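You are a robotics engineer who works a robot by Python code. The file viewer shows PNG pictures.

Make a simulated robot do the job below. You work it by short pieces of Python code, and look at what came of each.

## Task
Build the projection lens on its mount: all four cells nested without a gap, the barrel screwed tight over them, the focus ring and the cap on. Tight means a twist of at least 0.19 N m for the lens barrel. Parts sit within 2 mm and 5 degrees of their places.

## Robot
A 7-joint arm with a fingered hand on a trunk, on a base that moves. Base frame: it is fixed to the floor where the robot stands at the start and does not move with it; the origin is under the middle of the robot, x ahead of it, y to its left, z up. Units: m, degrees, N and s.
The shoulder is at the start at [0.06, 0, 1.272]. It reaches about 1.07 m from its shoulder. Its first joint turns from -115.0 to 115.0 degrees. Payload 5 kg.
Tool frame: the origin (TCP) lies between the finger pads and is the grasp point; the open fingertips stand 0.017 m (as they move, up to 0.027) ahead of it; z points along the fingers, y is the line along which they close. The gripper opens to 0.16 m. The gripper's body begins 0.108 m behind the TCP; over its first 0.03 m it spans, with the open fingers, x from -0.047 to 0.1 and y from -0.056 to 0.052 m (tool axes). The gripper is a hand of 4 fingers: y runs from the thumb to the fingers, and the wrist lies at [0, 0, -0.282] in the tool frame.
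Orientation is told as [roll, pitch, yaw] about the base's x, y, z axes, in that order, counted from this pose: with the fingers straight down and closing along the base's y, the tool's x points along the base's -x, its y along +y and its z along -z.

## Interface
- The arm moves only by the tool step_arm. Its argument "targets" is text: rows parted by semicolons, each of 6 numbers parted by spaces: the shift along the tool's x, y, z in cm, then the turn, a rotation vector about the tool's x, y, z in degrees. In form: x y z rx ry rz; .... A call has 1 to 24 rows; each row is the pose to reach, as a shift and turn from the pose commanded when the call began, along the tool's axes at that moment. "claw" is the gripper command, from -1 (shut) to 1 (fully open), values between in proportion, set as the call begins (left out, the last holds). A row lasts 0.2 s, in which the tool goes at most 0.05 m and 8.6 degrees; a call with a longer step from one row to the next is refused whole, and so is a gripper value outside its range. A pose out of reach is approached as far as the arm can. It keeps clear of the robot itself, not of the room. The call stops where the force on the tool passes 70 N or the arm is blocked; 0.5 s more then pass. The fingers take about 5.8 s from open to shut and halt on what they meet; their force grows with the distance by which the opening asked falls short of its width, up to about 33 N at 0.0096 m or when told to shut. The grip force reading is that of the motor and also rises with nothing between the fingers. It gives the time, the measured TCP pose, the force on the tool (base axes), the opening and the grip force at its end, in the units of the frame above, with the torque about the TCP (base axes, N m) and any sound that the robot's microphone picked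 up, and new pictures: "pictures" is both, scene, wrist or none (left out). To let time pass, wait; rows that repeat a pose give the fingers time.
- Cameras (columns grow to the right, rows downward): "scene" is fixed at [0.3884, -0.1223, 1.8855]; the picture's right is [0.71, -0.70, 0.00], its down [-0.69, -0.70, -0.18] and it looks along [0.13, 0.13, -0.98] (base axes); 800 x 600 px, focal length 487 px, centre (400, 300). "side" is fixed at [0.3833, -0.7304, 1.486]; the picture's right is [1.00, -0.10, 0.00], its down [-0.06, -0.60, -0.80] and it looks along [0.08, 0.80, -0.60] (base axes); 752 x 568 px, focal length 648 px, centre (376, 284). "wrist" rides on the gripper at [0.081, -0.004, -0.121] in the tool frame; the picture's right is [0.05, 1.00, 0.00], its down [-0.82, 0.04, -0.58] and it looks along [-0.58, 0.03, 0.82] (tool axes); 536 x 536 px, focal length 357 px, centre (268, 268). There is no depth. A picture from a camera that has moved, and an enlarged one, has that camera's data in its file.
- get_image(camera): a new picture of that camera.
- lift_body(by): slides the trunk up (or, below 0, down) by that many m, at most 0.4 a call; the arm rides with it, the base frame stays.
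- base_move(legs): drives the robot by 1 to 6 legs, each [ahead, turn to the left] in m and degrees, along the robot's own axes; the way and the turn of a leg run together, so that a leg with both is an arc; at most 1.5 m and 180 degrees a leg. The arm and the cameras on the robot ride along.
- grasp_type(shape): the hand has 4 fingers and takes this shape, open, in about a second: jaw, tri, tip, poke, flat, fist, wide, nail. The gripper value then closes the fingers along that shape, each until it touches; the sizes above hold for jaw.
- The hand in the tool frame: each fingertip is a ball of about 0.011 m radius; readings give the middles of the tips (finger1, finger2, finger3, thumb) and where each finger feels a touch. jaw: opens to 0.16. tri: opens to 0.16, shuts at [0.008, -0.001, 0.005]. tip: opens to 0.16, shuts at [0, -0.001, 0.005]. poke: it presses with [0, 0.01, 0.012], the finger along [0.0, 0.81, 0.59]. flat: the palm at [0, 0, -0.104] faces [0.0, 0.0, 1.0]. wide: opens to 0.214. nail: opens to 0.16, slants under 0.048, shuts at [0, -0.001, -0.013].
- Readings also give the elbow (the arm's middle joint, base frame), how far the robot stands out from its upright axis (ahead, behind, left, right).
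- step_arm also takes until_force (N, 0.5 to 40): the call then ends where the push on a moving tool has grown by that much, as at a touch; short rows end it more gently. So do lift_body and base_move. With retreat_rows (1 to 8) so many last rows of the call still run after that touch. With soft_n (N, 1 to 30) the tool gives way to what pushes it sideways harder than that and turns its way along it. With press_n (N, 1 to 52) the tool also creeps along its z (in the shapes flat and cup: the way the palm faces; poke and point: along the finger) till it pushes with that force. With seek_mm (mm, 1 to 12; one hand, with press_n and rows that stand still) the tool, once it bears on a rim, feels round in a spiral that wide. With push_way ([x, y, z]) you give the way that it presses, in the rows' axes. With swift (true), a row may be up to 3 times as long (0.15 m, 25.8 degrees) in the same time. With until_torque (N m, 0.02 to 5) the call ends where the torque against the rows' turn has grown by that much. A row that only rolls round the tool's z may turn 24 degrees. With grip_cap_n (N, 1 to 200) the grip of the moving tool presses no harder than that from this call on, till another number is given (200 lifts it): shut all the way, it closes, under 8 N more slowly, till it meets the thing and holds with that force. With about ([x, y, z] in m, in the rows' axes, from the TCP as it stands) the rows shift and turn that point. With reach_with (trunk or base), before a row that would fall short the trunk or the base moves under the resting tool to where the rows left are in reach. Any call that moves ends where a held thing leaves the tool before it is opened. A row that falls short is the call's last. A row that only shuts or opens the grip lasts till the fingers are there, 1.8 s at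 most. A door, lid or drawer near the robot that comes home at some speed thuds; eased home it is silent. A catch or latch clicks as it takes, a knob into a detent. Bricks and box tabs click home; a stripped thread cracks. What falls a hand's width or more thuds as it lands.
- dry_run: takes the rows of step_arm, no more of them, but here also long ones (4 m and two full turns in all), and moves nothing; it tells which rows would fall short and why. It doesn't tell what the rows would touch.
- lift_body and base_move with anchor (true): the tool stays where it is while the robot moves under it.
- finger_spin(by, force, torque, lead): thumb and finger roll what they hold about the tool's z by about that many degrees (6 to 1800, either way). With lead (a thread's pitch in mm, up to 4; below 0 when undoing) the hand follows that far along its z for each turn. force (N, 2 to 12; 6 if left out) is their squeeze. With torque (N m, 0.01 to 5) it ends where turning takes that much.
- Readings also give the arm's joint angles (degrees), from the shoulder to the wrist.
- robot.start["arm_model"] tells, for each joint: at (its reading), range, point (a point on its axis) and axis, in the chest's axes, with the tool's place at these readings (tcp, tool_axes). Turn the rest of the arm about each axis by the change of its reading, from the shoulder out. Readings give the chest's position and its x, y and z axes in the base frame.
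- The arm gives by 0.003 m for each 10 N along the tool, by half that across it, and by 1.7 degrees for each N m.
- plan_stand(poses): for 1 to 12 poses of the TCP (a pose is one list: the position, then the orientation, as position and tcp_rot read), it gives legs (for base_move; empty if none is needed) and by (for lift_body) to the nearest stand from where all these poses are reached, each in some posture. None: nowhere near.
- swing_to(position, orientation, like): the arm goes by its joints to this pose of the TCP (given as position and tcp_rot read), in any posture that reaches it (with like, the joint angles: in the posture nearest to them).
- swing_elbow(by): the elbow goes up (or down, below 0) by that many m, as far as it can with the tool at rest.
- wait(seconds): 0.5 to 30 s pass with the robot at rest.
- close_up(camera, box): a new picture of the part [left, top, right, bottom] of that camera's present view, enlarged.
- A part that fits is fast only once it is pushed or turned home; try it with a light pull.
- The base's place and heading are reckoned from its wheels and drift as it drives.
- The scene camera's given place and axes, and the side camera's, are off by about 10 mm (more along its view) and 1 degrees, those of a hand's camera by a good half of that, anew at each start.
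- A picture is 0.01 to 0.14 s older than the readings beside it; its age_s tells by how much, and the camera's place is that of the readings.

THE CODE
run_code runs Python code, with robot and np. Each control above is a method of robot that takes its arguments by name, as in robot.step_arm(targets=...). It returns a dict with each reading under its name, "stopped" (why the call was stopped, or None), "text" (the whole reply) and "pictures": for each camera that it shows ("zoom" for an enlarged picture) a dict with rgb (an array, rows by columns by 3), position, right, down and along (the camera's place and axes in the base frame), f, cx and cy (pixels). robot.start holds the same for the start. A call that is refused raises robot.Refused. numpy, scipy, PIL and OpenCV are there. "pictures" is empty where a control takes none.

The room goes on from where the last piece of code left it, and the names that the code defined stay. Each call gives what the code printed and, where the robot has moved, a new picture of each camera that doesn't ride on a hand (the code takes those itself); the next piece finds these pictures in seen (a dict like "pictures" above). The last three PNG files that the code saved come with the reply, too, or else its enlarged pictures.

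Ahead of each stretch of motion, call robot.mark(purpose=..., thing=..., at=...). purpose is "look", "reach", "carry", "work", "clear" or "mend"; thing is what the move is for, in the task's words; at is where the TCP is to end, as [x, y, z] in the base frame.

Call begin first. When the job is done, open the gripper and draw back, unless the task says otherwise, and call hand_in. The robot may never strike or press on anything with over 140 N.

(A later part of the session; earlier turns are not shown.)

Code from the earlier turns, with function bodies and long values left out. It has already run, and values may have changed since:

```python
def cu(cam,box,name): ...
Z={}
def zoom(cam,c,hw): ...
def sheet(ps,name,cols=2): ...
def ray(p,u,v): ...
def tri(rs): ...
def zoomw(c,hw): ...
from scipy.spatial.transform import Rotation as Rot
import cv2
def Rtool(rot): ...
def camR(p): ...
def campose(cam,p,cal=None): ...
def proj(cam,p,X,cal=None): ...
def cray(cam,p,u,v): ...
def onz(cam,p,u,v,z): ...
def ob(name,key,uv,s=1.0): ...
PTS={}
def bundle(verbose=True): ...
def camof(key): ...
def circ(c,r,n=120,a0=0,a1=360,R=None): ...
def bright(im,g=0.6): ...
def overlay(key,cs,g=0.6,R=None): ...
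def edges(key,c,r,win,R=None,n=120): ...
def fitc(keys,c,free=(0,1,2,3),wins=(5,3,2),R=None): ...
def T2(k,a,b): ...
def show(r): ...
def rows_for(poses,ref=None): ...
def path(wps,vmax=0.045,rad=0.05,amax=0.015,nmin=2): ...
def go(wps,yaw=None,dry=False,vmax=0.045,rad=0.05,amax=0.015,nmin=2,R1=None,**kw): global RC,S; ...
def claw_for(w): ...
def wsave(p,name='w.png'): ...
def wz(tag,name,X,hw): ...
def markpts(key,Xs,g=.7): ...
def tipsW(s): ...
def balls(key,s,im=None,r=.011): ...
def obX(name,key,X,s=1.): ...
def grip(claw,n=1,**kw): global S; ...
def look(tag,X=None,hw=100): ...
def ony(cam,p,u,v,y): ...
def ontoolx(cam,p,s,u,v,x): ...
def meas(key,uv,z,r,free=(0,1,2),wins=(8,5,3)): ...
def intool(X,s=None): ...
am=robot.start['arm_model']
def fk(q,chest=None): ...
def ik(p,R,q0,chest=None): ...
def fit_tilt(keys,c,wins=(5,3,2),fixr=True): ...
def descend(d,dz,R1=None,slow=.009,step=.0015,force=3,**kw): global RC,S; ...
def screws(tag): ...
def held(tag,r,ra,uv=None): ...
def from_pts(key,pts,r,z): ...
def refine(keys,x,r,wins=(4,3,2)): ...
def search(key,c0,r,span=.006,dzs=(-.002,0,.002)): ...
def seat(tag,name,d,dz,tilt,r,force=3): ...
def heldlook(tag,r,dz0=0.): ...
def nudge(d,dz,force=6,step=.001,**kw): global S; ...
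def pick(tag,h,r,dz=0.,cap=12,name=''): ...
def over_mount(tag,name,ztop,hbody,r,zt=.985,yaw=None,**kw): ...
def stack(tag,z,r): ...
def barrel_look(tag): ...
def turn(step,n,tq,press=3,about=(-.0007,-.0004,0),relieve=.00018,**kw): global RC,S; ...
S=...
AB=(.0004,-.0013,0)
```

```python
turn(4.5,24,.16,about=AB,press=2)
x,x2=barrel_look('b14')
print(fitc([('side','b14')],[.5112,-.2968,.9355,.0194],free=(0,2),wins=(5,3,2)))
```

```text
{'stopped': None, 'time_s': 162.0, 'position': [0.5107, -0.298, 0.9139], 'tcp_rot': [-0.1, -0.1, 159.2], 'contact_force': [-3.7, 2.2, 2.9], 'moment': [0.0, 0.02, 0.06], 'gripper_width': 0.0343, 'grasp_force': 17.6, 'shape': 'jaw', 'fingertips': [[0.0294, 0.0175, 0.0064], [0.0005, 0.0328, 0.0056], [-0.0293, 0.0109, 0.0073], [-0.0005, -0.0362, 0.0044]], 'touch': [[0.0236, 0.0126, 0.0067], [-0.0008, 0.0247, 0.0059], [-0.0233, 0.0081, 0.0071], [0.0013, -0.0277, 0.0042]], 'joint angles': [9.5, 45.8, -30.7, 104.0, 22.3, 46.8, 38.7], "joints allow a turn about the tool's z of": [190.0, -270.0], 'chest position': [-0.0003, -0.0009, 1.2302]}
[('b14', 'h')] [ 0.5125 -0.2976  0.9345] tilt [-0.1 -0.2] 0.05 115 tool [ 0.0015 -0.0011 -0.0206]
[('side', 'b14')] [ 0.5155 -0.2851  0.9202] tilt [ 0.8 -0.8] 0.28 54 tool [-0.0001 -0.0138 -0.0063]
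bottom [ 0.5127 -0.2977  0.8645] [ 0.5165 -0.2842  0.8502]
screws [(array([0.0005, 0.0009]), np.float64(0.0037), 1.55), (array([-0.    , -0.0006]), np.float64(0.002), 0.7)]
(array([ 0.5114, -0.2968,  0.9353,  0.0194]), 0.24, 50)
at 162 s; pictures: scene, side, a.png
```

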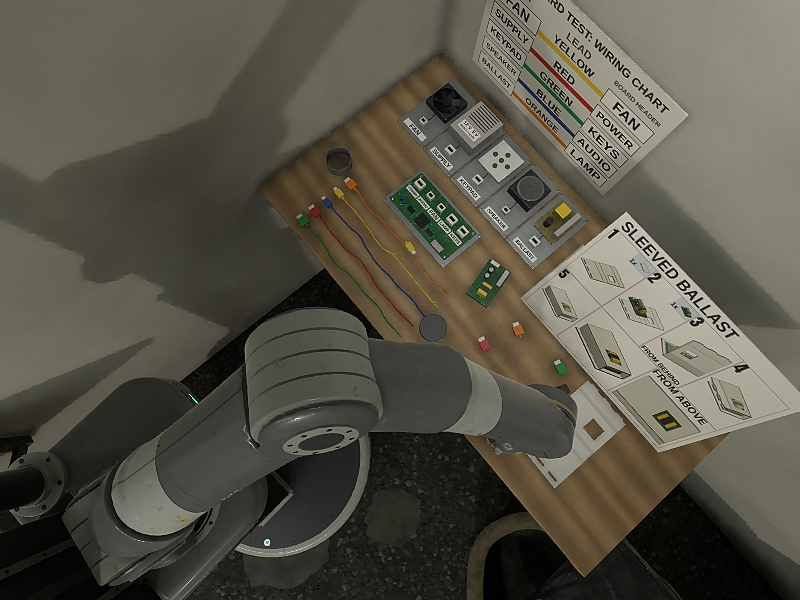

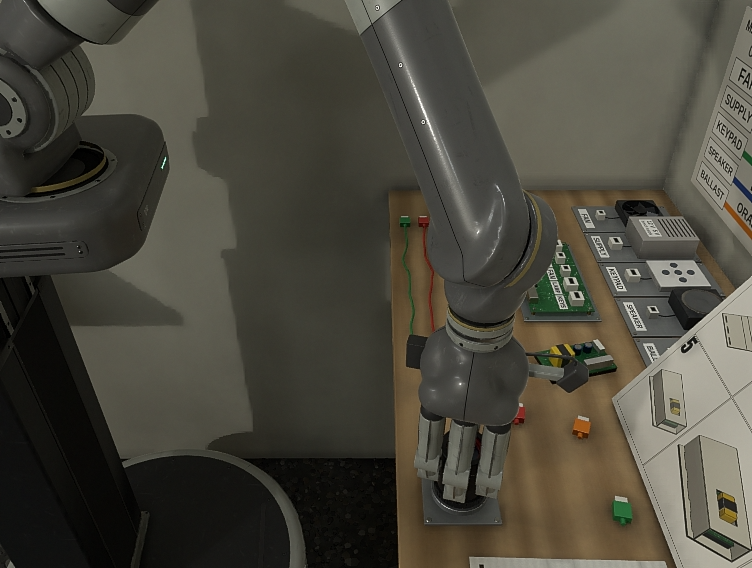

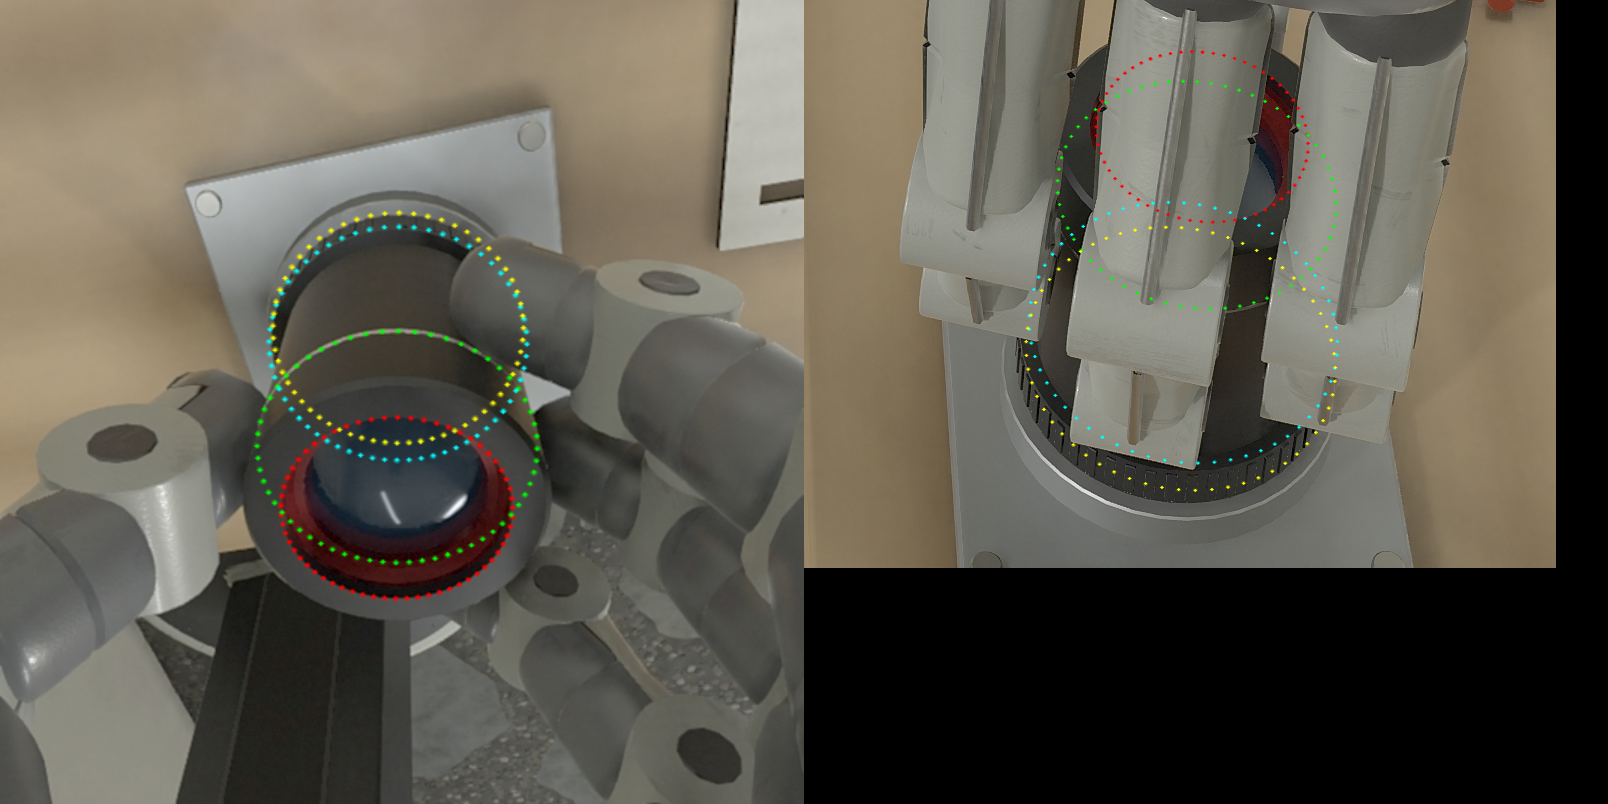

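```python
turn(3.5,24,.16,about=AB,press=2)
x,x2=barrel_look('b15')
print(fitc([('side','b15')],[.5112,-.2968,.935,.0194],free=(0,2),wins=(5,3,2)))
```

```text
{'stopped': None, 'time_s': 167.3, 'position': [0.511, -0.2956, 0.9125], 'tcp_rot': [-0.1, -0.2, 75.3], 'contact_force': [1.3, -0.5, 0.4], 'moment': [-0.02, -0.01, 0.06], 'gripper_width': 0.0347, 'grasp_force': 13.2, 'shape': 'jaw', 'fingertips': [[0.0297, 0.0153, 0.0057], [0.0005, 0.0328, 0.0056], [-0.0293, 0.0109, 0.0073], [0.0003, -0.0374, 0.004]], 'touch': [[0.0239, 0.0105, 0.0053], [-0.0011, 0.0241, 0.0053], [-0.0229, 0.0075, 0.0073], [0.0012, -0.0269, 0.0034]], 'joint angles': [-4.7, 54.8, -50.7, 104.6, 40.6, 58.3, 104.8], "joints allow a turn about the tool's z of": [110.0, -350.0], 'chest position': [0.0002, -0.0011, 1.2302]}
[('b15', 'h')] [ 0.5105 -0.2981  0.9346] tilt [-0.2  0.2] 0.02 114 tool [ 0.0025 -0.0002 -0.0221]
[('side', 'b15')] [ 0.511  -0.2978  0.9364] tilt [0.1 0.3] 0.12 85 tool [ 0.002  -0.0006 -0.0239]
bottom [ 0.5103 -0.2983  0.8646] [ 0.5107 -0.2977  0.8664]
screws [(array([-0.0006, -0.0017]), np.float64(0.003), 0.18), (array([-0.0009, -0.0008]), np.float64(0.0022), 0.66)]
(array([ 0.5113, -0.2968,  0.9352,  0.0194]), 0.27, 85)
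at 167 s; pictures: scene, side, a.png
```

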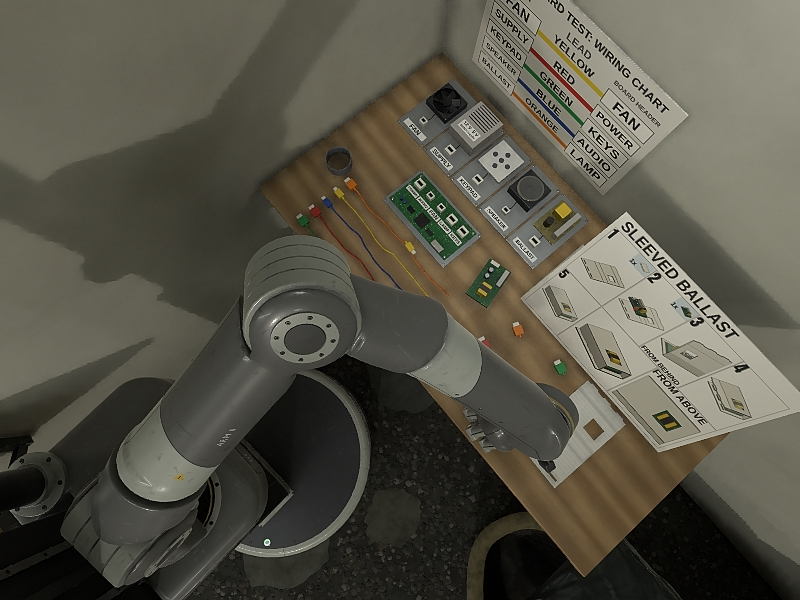

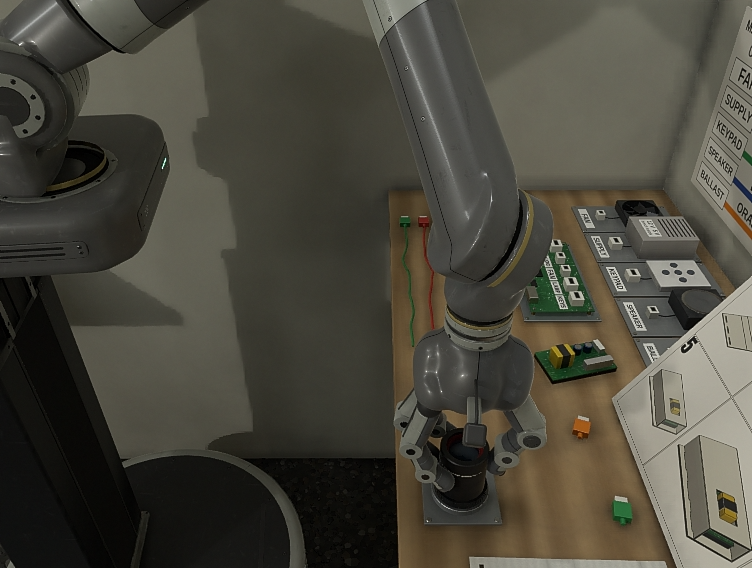

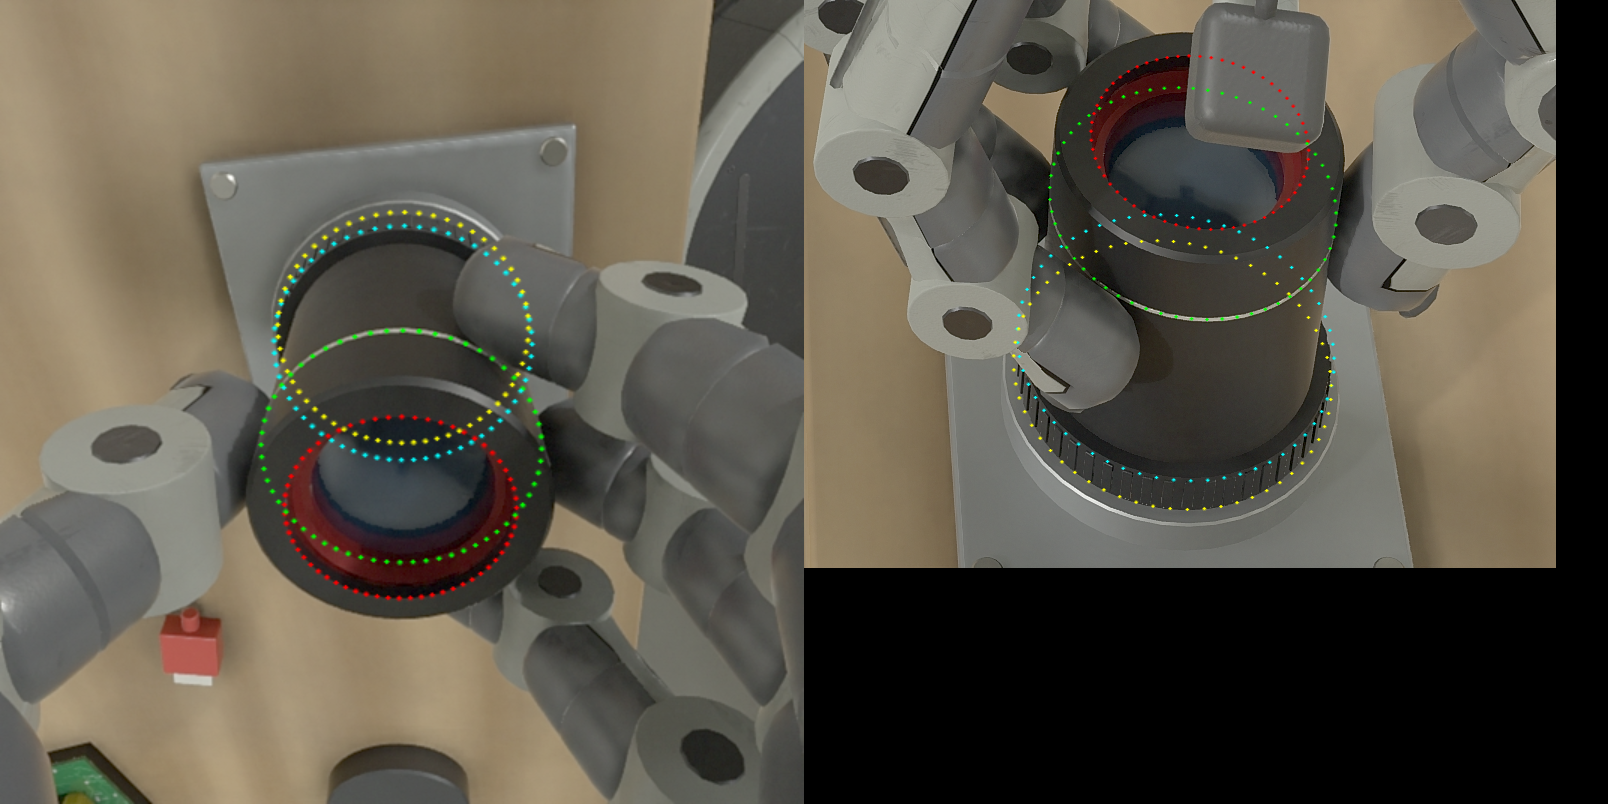

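```python
turn(3.0,24,.17,about=AB,press=2)
print(S['text'])
x,x2=barrel_look('b16')
print(fitc([('side','b16')],[.5112,-.2968,.935,.0194],free=(0,2),wins=(5,3,2)))
```

```text
{'stopped': 'stopped in row 7: the torque grew by the amount asked; the commanded pose is now the measured one', 'time_s': 169.4, 'position': [0.5129, -0.2952, 0.912], 'tcp_rot': [-0.1, -0.4, 57.1], 'contact_force': [-0.1, -0.3, 1.5], 'moment': [-0.02, 0.02, 0.0], 'gripper_width': 0.0343, 'grasp_force': 18.1, 'shape': 'jaw', 'fingertips': [[0.0297, 0.0153, 0.0057], [-0.0006, 0.0333, 0.0053], [-0.0293, 0.0109, 0.0073], [0.0003, -0.0374, 0.004]], 'touch': [[0.0244, 0.011, 0.006], [-0.0011, 0.0245, 0.005], [-0.0231, 0.0074, 0.0067], [0.0008, -0.0271, 0.0043]], 'joint angles': [-7.1, 57.5, -54.5, 104.4, 43.6, 61.8, 119.8], "joints allow a turn about the tool's z of": [90.0, -360.0], 'chest position': [0.0002, -0.0011, 1.2302], 'stopped in row 7': 'the torque grew by the amount asked; the commanded pose is now the measured one'}
time_s: 169.4
position: [0.5129, -0.2952, 0.912]
tcp_rot: [-0.1, -0.4, 57.1]
contact_force: [-0.1, -0.3, 1.5]
moment: [-0.02, 0.02, 0.0]
gripper_width: 0.0343
grasp_force: 18.1
shape: jaw
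fingertips: [[0.0297, 0.0153, 0.0057], [-0.0006, 0.0333, 0.0053], [-0.0293, 0.0109, 0.0073], [0.0003, -0.0374, 0.004]]
touch: [[0.0244, 0.011, 0.006], [-0.0011, 0.0245, 0.005], [-0.0231, 0.0074, 0.0067], [0.0008, -0.0271, 0.0043]]
joint angles: [-7.1, 57.5, -54.5, 104.4, 43.6, 61.8, 119.8]
elbow: [0.3981, 0.0113, 1.4193]
joints allow a turn about the tool's z of: [90.0, -360.0]
trunk travel left (down, up): [-0.839, 0.151]
robot x, y, heading: [-0.0023, -0.0038, -0.1]
stands out: [0.593, 0.302, 0.345, 0.394]
chest position: [0.0002, -0.0011, 1.2302]
chest axes: [[1.0, 0.0, 0.0], [0.0, 1.0, 0.0001], [0.0, -0.0001, 1.0]]
stopped in row 7: the torque grew by the amount asked; the commanded pose is now the measured one
[('b16', 'h')] [ 0.5116 -0.2969  0.931 ] tilt [-4.6  2.6] 0.32 99 tool [ 0.0021  0.0001 -0.0191]
[('side', 'b16')] [ 0.5111 -0.2976  0.9361] tilt [0.2 0.4] 0.07 103 tool [ 0.0029  0.0002 -0.0241]
bottom [ 0.5084 -0.3026  0.8613] [ 0.5105 -0.2974  0.8661]
screws [(array([ 0.    , -0.0009]), np.float64(0.0027), 0.5), (array([-0.0038,  0.0025]), np.float64(0.0075), 0.89)]
(array([ 0.5113, -0.2968,  0.935 ,  0.0194]), 0.25, 101)
at 169 s; pictures: scene, side, a.png
```

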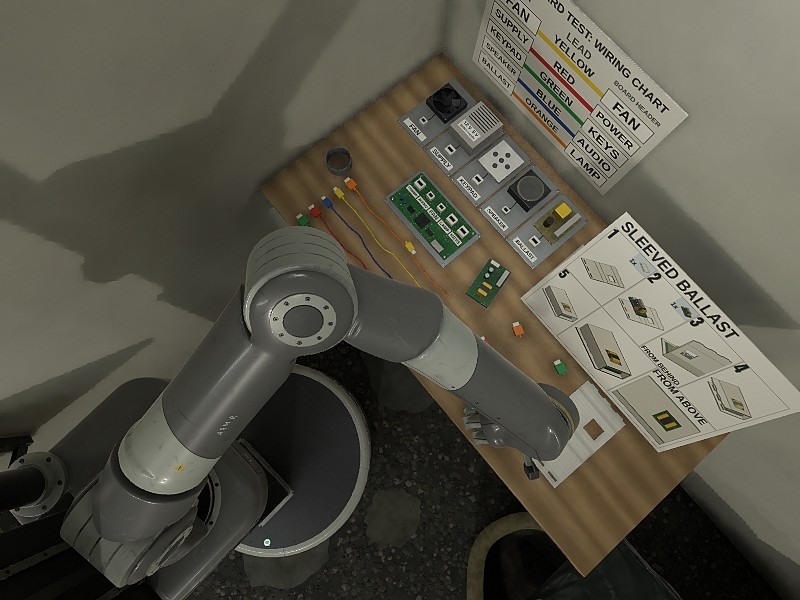

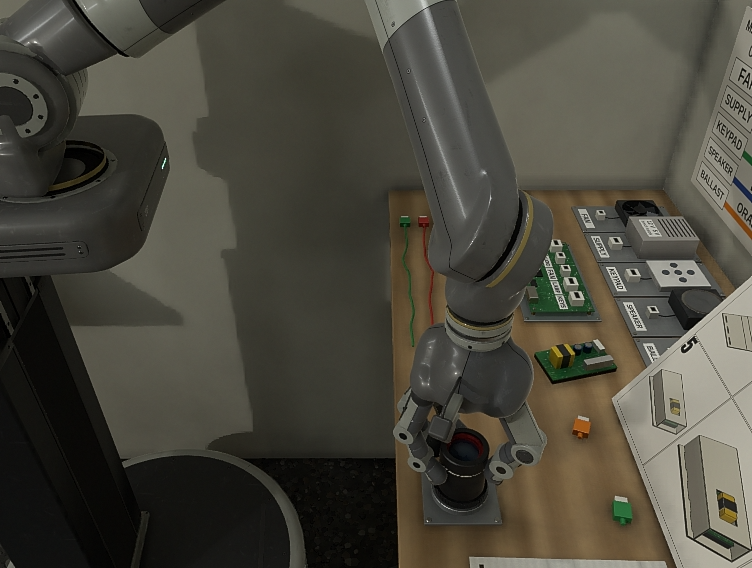

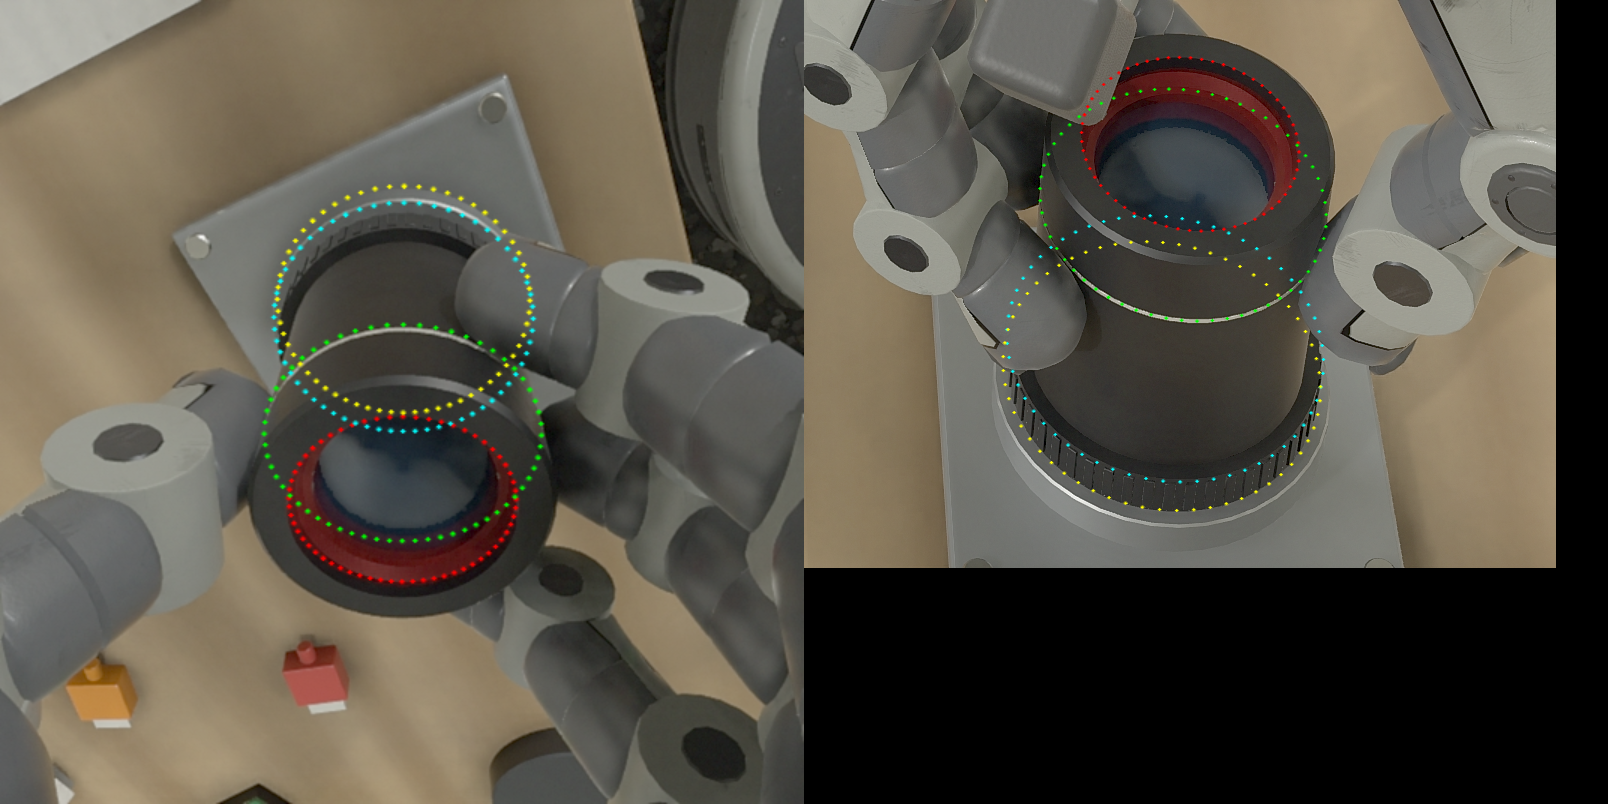

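```python
turn(0.8,20,.26,about=AB,press=2)
print(S['text'])
```

```text
{'stopped': 'stopped in row 5: the torque grew by the amount asked; the commanded pose is now the measured one', 'time_s': 171.5, 'position': [0.5132, -0.2953, 0.9119], 'tcp_rot': [0.1, -0.5, 54.2], 'contact_force': [-0.2, -0.8, -0.5], 'moment': [0.03, 0.04, 0.16], 'gripper_width': 0.0346, 'grasp_force': 17.8, 'shape': 'jaw', 'fingertips': [[0.0297, 0.0168, 0.0053], [-0.0002, 0.0337, 0.0066], [-0.0293, 0.0109, 0.0073], [0.0001, -0.0365, 0.0039]], 'touch': [[0.024, 0.0107, 0.006], [-0.0013, 0.0254, 0.0058], [-0.0224, 0.0076, 0.007], [0.0012, -0.0266, 0.0041]], 'joint angles': [-7.4, 58.0, -55.1, 104.4, 44.1, 62.4, 122.0], "joints allow a turn about the tool's z of": [80.0, -360.0], 'chest position': [0.0002, -0.001, 1.2302], 'stopped in row 5': 'the torque grew by the amount asked; the commanded pose is now the measured one'}
time_s: 171.5
position: [0.5132, -0.2953, 0.9119]
tcp_rot: [0.1, -0.5, 54.2]
contact_force: [-0.2, -0.8, -0.5]
moment: [0.03, 0.04, 0.16]
gripper_width: 0.0346
grasp_force: 17.8
shape: jaw
fingertips: [[0.0297, 0.0168, 0.0053], [-0.0002, 0.0337, 0.0066], [-0.0293, 0.0109, 0.0073], [0.0001, -0.0365, 0.0039]]
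touch: [[0.024, 0.0107, 0.006], [-0.0013, 0.0254, 0.0058], [-0.0224, 0.0076, 0.007], [0.0012, -0.0266, 0.0041]]
joint angles: [-7.4, 58.0, -55.1, 104.4, 44.1, 62.4, 122.0]
elbow: [0.4018, 0.01, 1.4156]
joints allow a turn about the tool's z of: [80.0, -360.0]
trunk travel left (down, up): [-0.839, 0.151]
robot x, y, heading: [-0.0023, -0.0038, -0.1]
stands out: [0.591, 0.302, 0.345, 0.392]
chest position: [0.0002, -0.001, 1.2302]
chest axes: [[1.0, 0.0, -0.0001], [0.0, 1.0, 0.0], [0.0001, 0.0, 1.0]]
stopped in row 5: the torque grew by the amount asked; the commanded pose is now the measured one
at 172 s; pictures: scene, side
```

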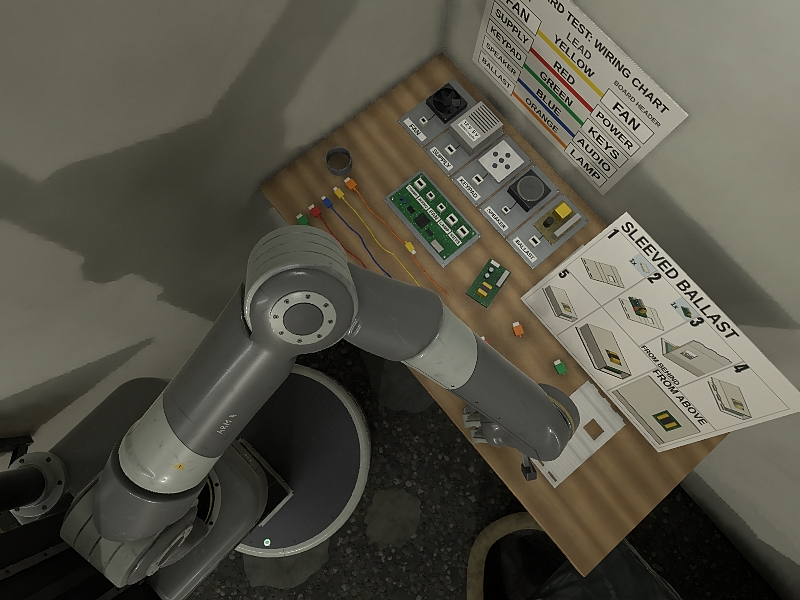

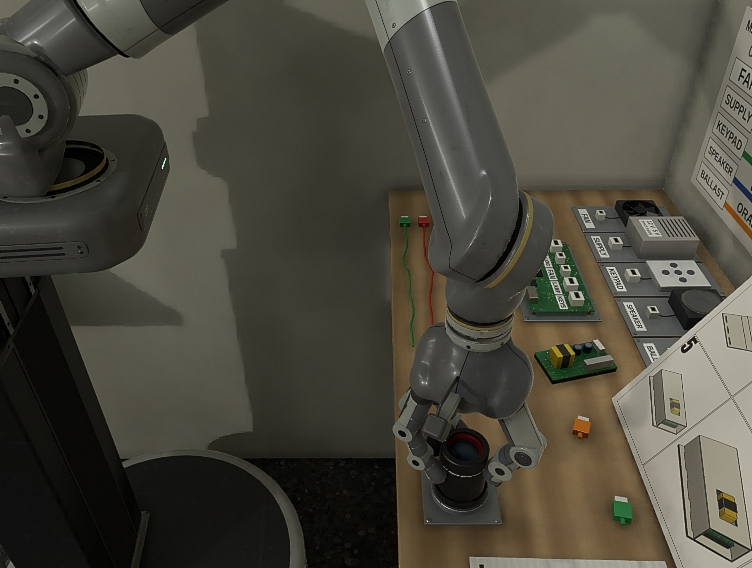

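```python
def axes(q):
    R=np.eye(3);out=[]
    for i in range(7):
        a=np.array(am['axis'][i]);a/=np.linalg.norm(a);out.append(R@a);R=R@Rot.from_rotvec(a*np.radians(q[i]-am['at'][i])).as_matrix()
    return np.array(out)
nw=np.array([.106,.994,0])
for nm,q in[('start',am['at']),('now',S['joint angles']),('blue',[-21.9,95.0,15.8,1.7,-46.5,100.1,-98.4])]:print(nm,-axes(q)[5],-axes(q)[5]@nw)
RG=PTS['ring']
for yaw,j3,j7 in[(84,17,-160),(84,35,-150),(-6,17,-75),(174,-45,90),(120,-55,140)]:
    q=ik(RG-[0,0,.005],Rtool([0,0,yaw]),np.array([-20,65,j3,62,-j3-15,65,j7]));print(yaw,q.round(0),'housing',-axes(q)[5],(-axes(q)[5]@nw).round(2),'elbow',fk(q)[2][3])
print('wall dist',(np.array([.7447,.3884,0])-RG*[1,1,0])@nw)
a=zoom('scene',(290,280),60);b=zoom('side',(280,455),50);c_=zoom('side',(490,240),110);d_=zoom('scene',(535,410),70)
Z['scene','wf']=a;Z['side','wf']=b;Z['side','wr']=c_;Z['scene','wr']=d_
W=fk(S['joint angles'])[2][5];A=axes(S['joint angles'])
pp=[W]+[W-A[5]*k for k in(.03,.06,.09)]
sheet([bright(a['rgb']),bright(b['rgb']),markpts(('side','wr'),pp),markpts(('scene','wr'),pp)],'a.png')
```

```text
start [-0.7339 -0.4596  0.5002] -0.5346247307095443
now [-0.8661  0.0533  0.4971] -0.03885632119197752
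blue [-0.1288 -0.8585  0.4964] -0.8669599495413107
84 [ -19.   64.   17.   65.  -36.   62. -153.] housing [ 0.3072 -0.8096  0.5001] -0.77 elbow [0.4029 0.126  1.3632]
84 [ -10.   68.   35.   65.  -57.   68. -145.] housing [ 0.4148 -0.7602  0.5001] -0.71 elbow [0.423  0.083  1.3424]
-6 [-19.  64.  17.  65. -36.  62. -63.] housing [ 0.307  -0.8097  0.5001] -0.77 elbow [0.4029 0.126  1.3632]
174 [-50.  72. -45.  65.  30.  72.  80.] housing [-0.2458 -0.8303  0.5001] -0.85 elbow [0.3233 0.2698 1.324 ]
120 [-54.  76. -55.  65.  38.  78. 128.] housing [-0.3251 -0.8026  0.5001] -0.83 elbow [0.311  0.2879 1.3003]
wall dist 0.07295448817715977
('side', 'wr') [369.3958 284.4907]
('side', 'wr') [290.6871 246.5057]
('side', 'wr') [209.0239 207.0948]
('side', 'wr') [124.2369 166.1763]
('scene', 'wr') [418.5324 351.339 ]
('scene', 'wr') [374.6304 410.8491]
('scene', 'wr') [328.2248 473.753 ]
('scene', 'wr') [279.0952 540.3493]
at 172 s; pictures: a.png
```

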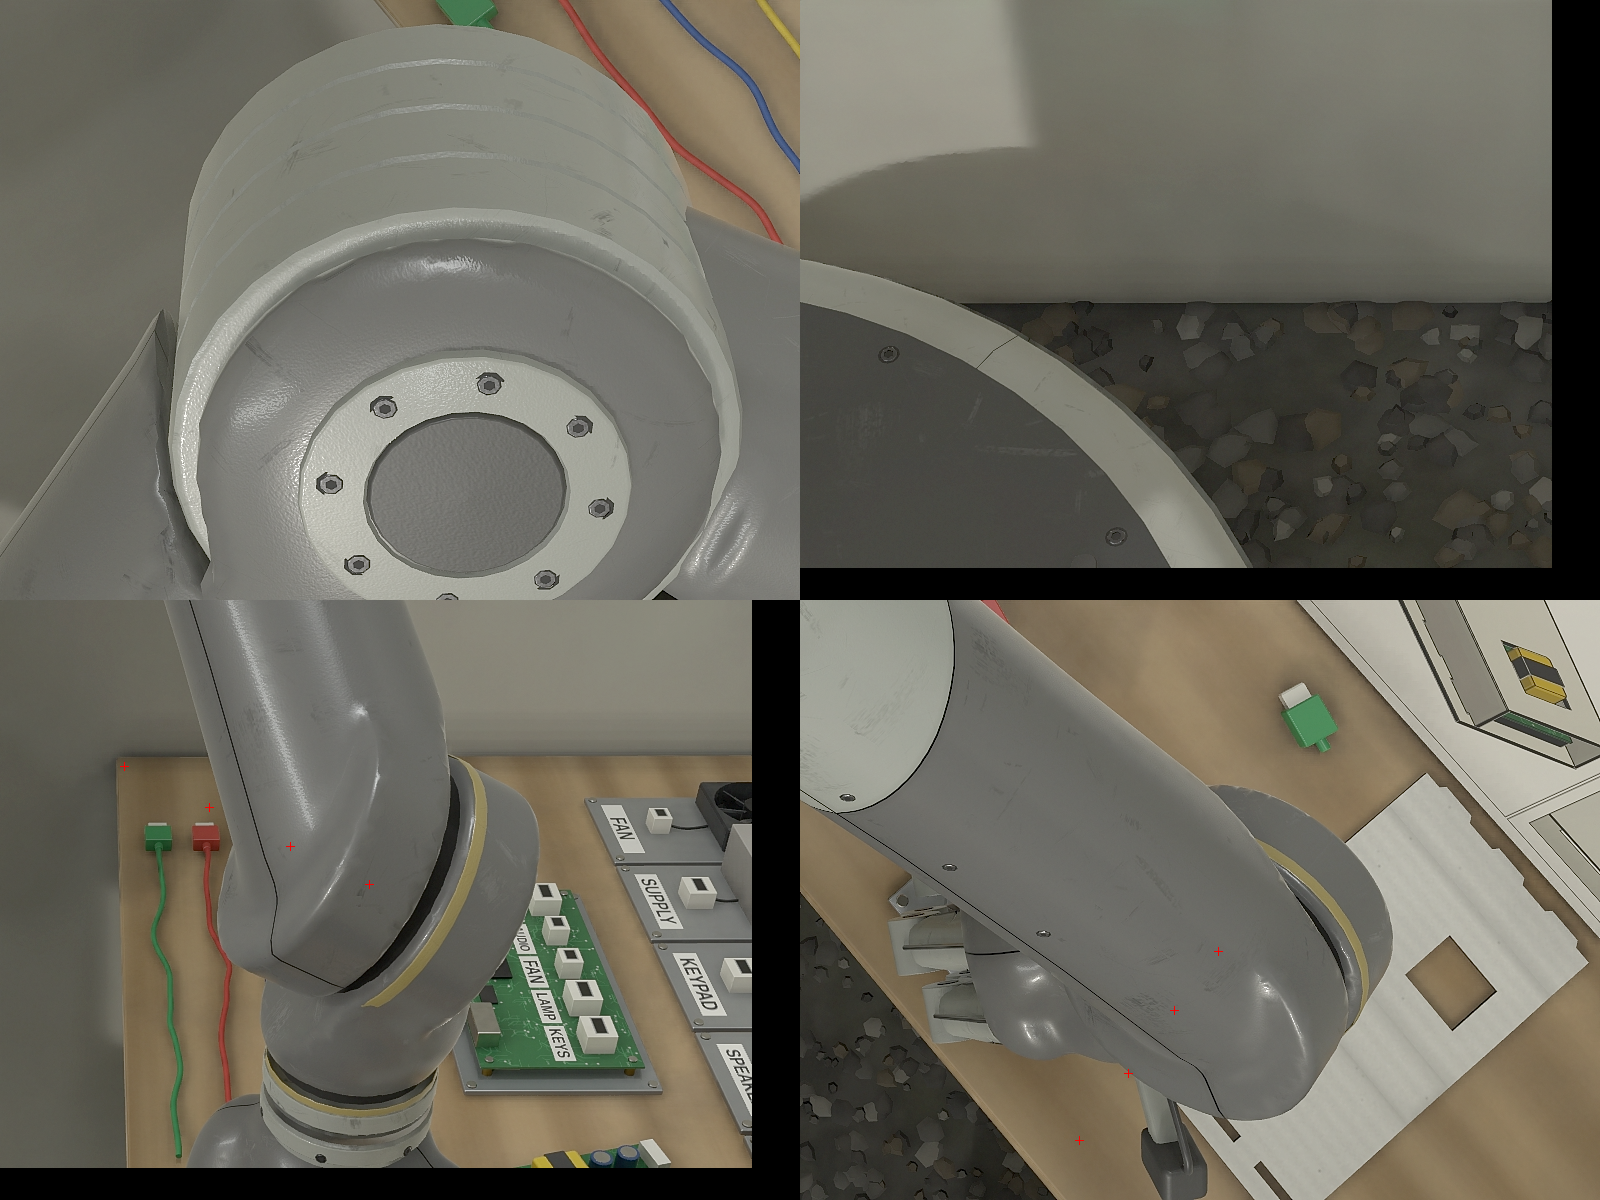

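```python
print('wall foot side',[(onz('side',Z['side','wf'],u,303,0)-[.7447,.3884,0])@nw for u in(200,740)])
ks,kd=('scene','ring'),('side','ring')
def T(a,b): return tri([cray('scene',Z[ks],*a),cray('side',Z[kd],*b)])
for n,a,b in[('or FR',(507,446),(392,410)),('or NR',(551,500),(398,451)),('or NL',(497,542),(317,451)),('or white R',(480,434),(373,401)),('ye FR',(409,527),(234,410))]:print(n,T(a,b))
def poly(us,z):
    P=np.array([onz('scene',Z[ks],*u,z) for u in us]);return np.concatenate([P[i]+np.linspace(0,1,8)[:,None]*(P[(i+1)%len(P)]-P[i]) for i in range(len(P))]+[[P.mean(0)]])
PL=np.concatenate([poly([(453,489),(507,446),(551,500),(497,542)],.864),poly([(443,463),(480,434),(495,455),(460,483)],.861),poly([(361,553),(399,527),(443,578),(405,606)],.864),poly([(352,533),(373,515),(388,535),(366,552)],.861)])
# ring geometry
for r0,nm,z in[(.0275,'inner top',.882),(.0295,'outer top',.882)]:
    print(nm,fitc([ks,kd],[RG[0],RG[1],z,r0],wins=(4,3,2)),fitc([('w1','full')],[RG[0],RG[1],z,r0],free=(3,),wins=(3,2)))
H=np.array([[.016,-.083,-.06],[-.016,-.083,-.06],[-.066,.017,-.134],[-.066,-.017,-.134],[-.043,.081,-.06],[.043,.081,-.06],[-.043,.072,-.02],[-.014,-.068,-.0215],[.106,.015,-.13],[.106,-.015,-.13]])
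TP=np.array([[.03,.047,.006],[0,.047,.006],[-.03,.047,.006],[0,-.049,.004],[.03,.026,.006],[-.03,.026,.006]])
for yaw in(74,84,94,104,114,124,134,174,-6):
    for tilt in(0,3):
        R=Rot.from_rotvec(np.radians(tilt)*np.array([.994,-.106,0])).as_matrix()@Rtool([0,0,yaw]);p=np.array([RG[0],RG[1],.880])
        print(yaw,tilt,'wall',round(.073-(H@R.T@nw).max(),4),'plug',round(np.linalg.norm((p+TP@R.T)[:,None]-PL[None],axis=2).min()-.0105,4))
```

```text
wall foot side [np.float64(0.007075962930272583), np.float64(0.00793589741225601)]
or FR (array([0.6707, 0.274 , 0.8639]), [np.float64(0.00022412451818091395), np.float64(0.00022412451818070567)])
or NR (array([0.6676, 0.2542, 0.865 ]), [np.float64(1.2558821856535823e-05), np.float64(1.2558821856426429e-05)])
or NL (array([0.6489, 0.2557, 0.8653]), [np.float64(7.101723125470487e-06), np.float64(7.101723125435572e-06)])
or white R (array([0.6686, 0.2827, 0.8613]), [np.float64(7.391332784982182e-05), np.float64(7.391332784975561e-05)])
ye FR (array([0.6343, 0.2755, 0.8656]), [np.float64(0.0008653719564018709), np.float64(0.0008653719564020649)])
inner top (array([0.6783, 0.3227, 0.8819, 0.0274]), 0.24, 189) (array([0.6782, 0.3221, 0.882 , 0.0282]), 0.53, 16)
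outer top (array([0.6783, 0.3227, 0.8819, 0.029 ]), 0.24, 228) (array([0.6782, 0.3221, 0.882 , 0.0291]), 0.7, 54)
74 0 wall 0.0051 plug 0.0126
74 3 wall 0.0122 plug 0.0121
84 0 wall 0.007 plug 0.0062
84 3 wall 0.0141 plug 0.0053
94 0 wall 0.0051 plug 0.0028
94 3 wall 0.0122 plug 0.001
104 0 wall 0.0052 plug 0.0018
104 3 wall 0.0123 plug 0.0002
114 0 wall 0.0074 plug 0.0003
114 3 wall 0.0145 plug -0.0021
124 0 wall 0.0073 plug 0.0003
124 3 wall 0.0106 plug -0.0023
134 0 wall -0.0009 plug 0.0005
134 3 wall 0.0023 plug -0.0021
174 0 wall -0.01 plug -0.0
174 3 wall -0.0067 plug -0.0022
-6 0 wall -0.008 plug 0.0018
-6 3 wall -0.0048 plug -0.0007
at 172 s; pictures: none, as the robot has not moved
```

```python
robot.mark(purpose='clear',thing='lens barrel',at=S['position'])
grip(claw_for(.066))
RC=Rtool(S['tcp_rot'])
if not S.get('touch'):
    robot.mark(purpose='reach',thing='focus ring',at=[.6783,.3224,.8812])
    p0=np.array(S['position'])
    wp=[[p0[0],p0[1],1.0],[RG[0],RG[1]-.008,.975],[RG[0],RG[1]-.004,.918]]
    go(wp,yaw=108,rad=.04,dry=True)
    go(wp,yaw=108,rad=.04,claw=claw_for(.073))
    look('f1',RG,130);key=('f1','z')
    wsave(Z['f1','full'])
    xs=stack('m5',.935,.0194)
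```

```text
{'stopped': None, 'time_s': 173.0, 'position': [0.5132, -0.2953, 0.9118], 'tcp_rot': [-0.1, -0.4, 54.0], 'contact_force': [0.8, 0.2, -0.5], 'mean force': [-0.23, -0.26, 0.32], 'moment': [-0.02, -0.01, -0.02], 'gripper_width': 0.0666, 'grasp_force': 0.0, 'shape': 'jaw', 'fingertips': [[0.0299, 0.0425, 0.0052], [-0.0003, 0.0438, 0.0059], [-0.0299, 0.0429, 0.0056], [0.0001, -0.0462, 0.0035]], 'joint angles': [-7.5, 58.0, -55.2, 104.4, 44.2, 62.4, 122.4], "joints allow a turn about the tool's z of": [80.0, -360.0], 'chest position': [0.0002, -0.001, 1.2302]}
20 every row is in reach
fingertips at the last pose, as now bent (base frame): [[0.646, 0.276, 0.914], [0.636, 0.304, 0.914], [0.628, 0.333, 0.914], [0.722, 0.332, 0.916]]
{'stopped': None, 'time_s': 177.6, 'position': [0.678, 0.3174, 0.9196], 'tcp_rot': [0.0, -0.1, 107.8], 'contact_force': [0.4, 0.6, -0.4], 'moment': [-0.02, 0.02, 0.03], 'gripper_width': 0.0719, 'grasp_force': 0.0, 'shape': 'jaw', 'fingertips': [[0.0309, 0.0473, 0.0053], [0.0007, 0.0473, 0.0061], [-0.0296, 0.0468, 0.0058], [0.0006, -0.049, 0.0047]], 'joint angles': [-51.1, 68.1, -47.0, 66.8, 27.8, 75.8, 143.7], "joints allow a turn about the tool's z of": [50.0, -360.0], 'chest position': [0.0002, -0.0008, 1.2302]}
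[('side', 'm5'), ('scene', 'm5')] [ 0.5113 -0.2969  0.9352] tilt [0.3 0.3] 0.23 226 tool [ 0.5339  0.3465 -0.0165]
at 178 s; pictures: scene, side, a.png, w.png, b.png
```

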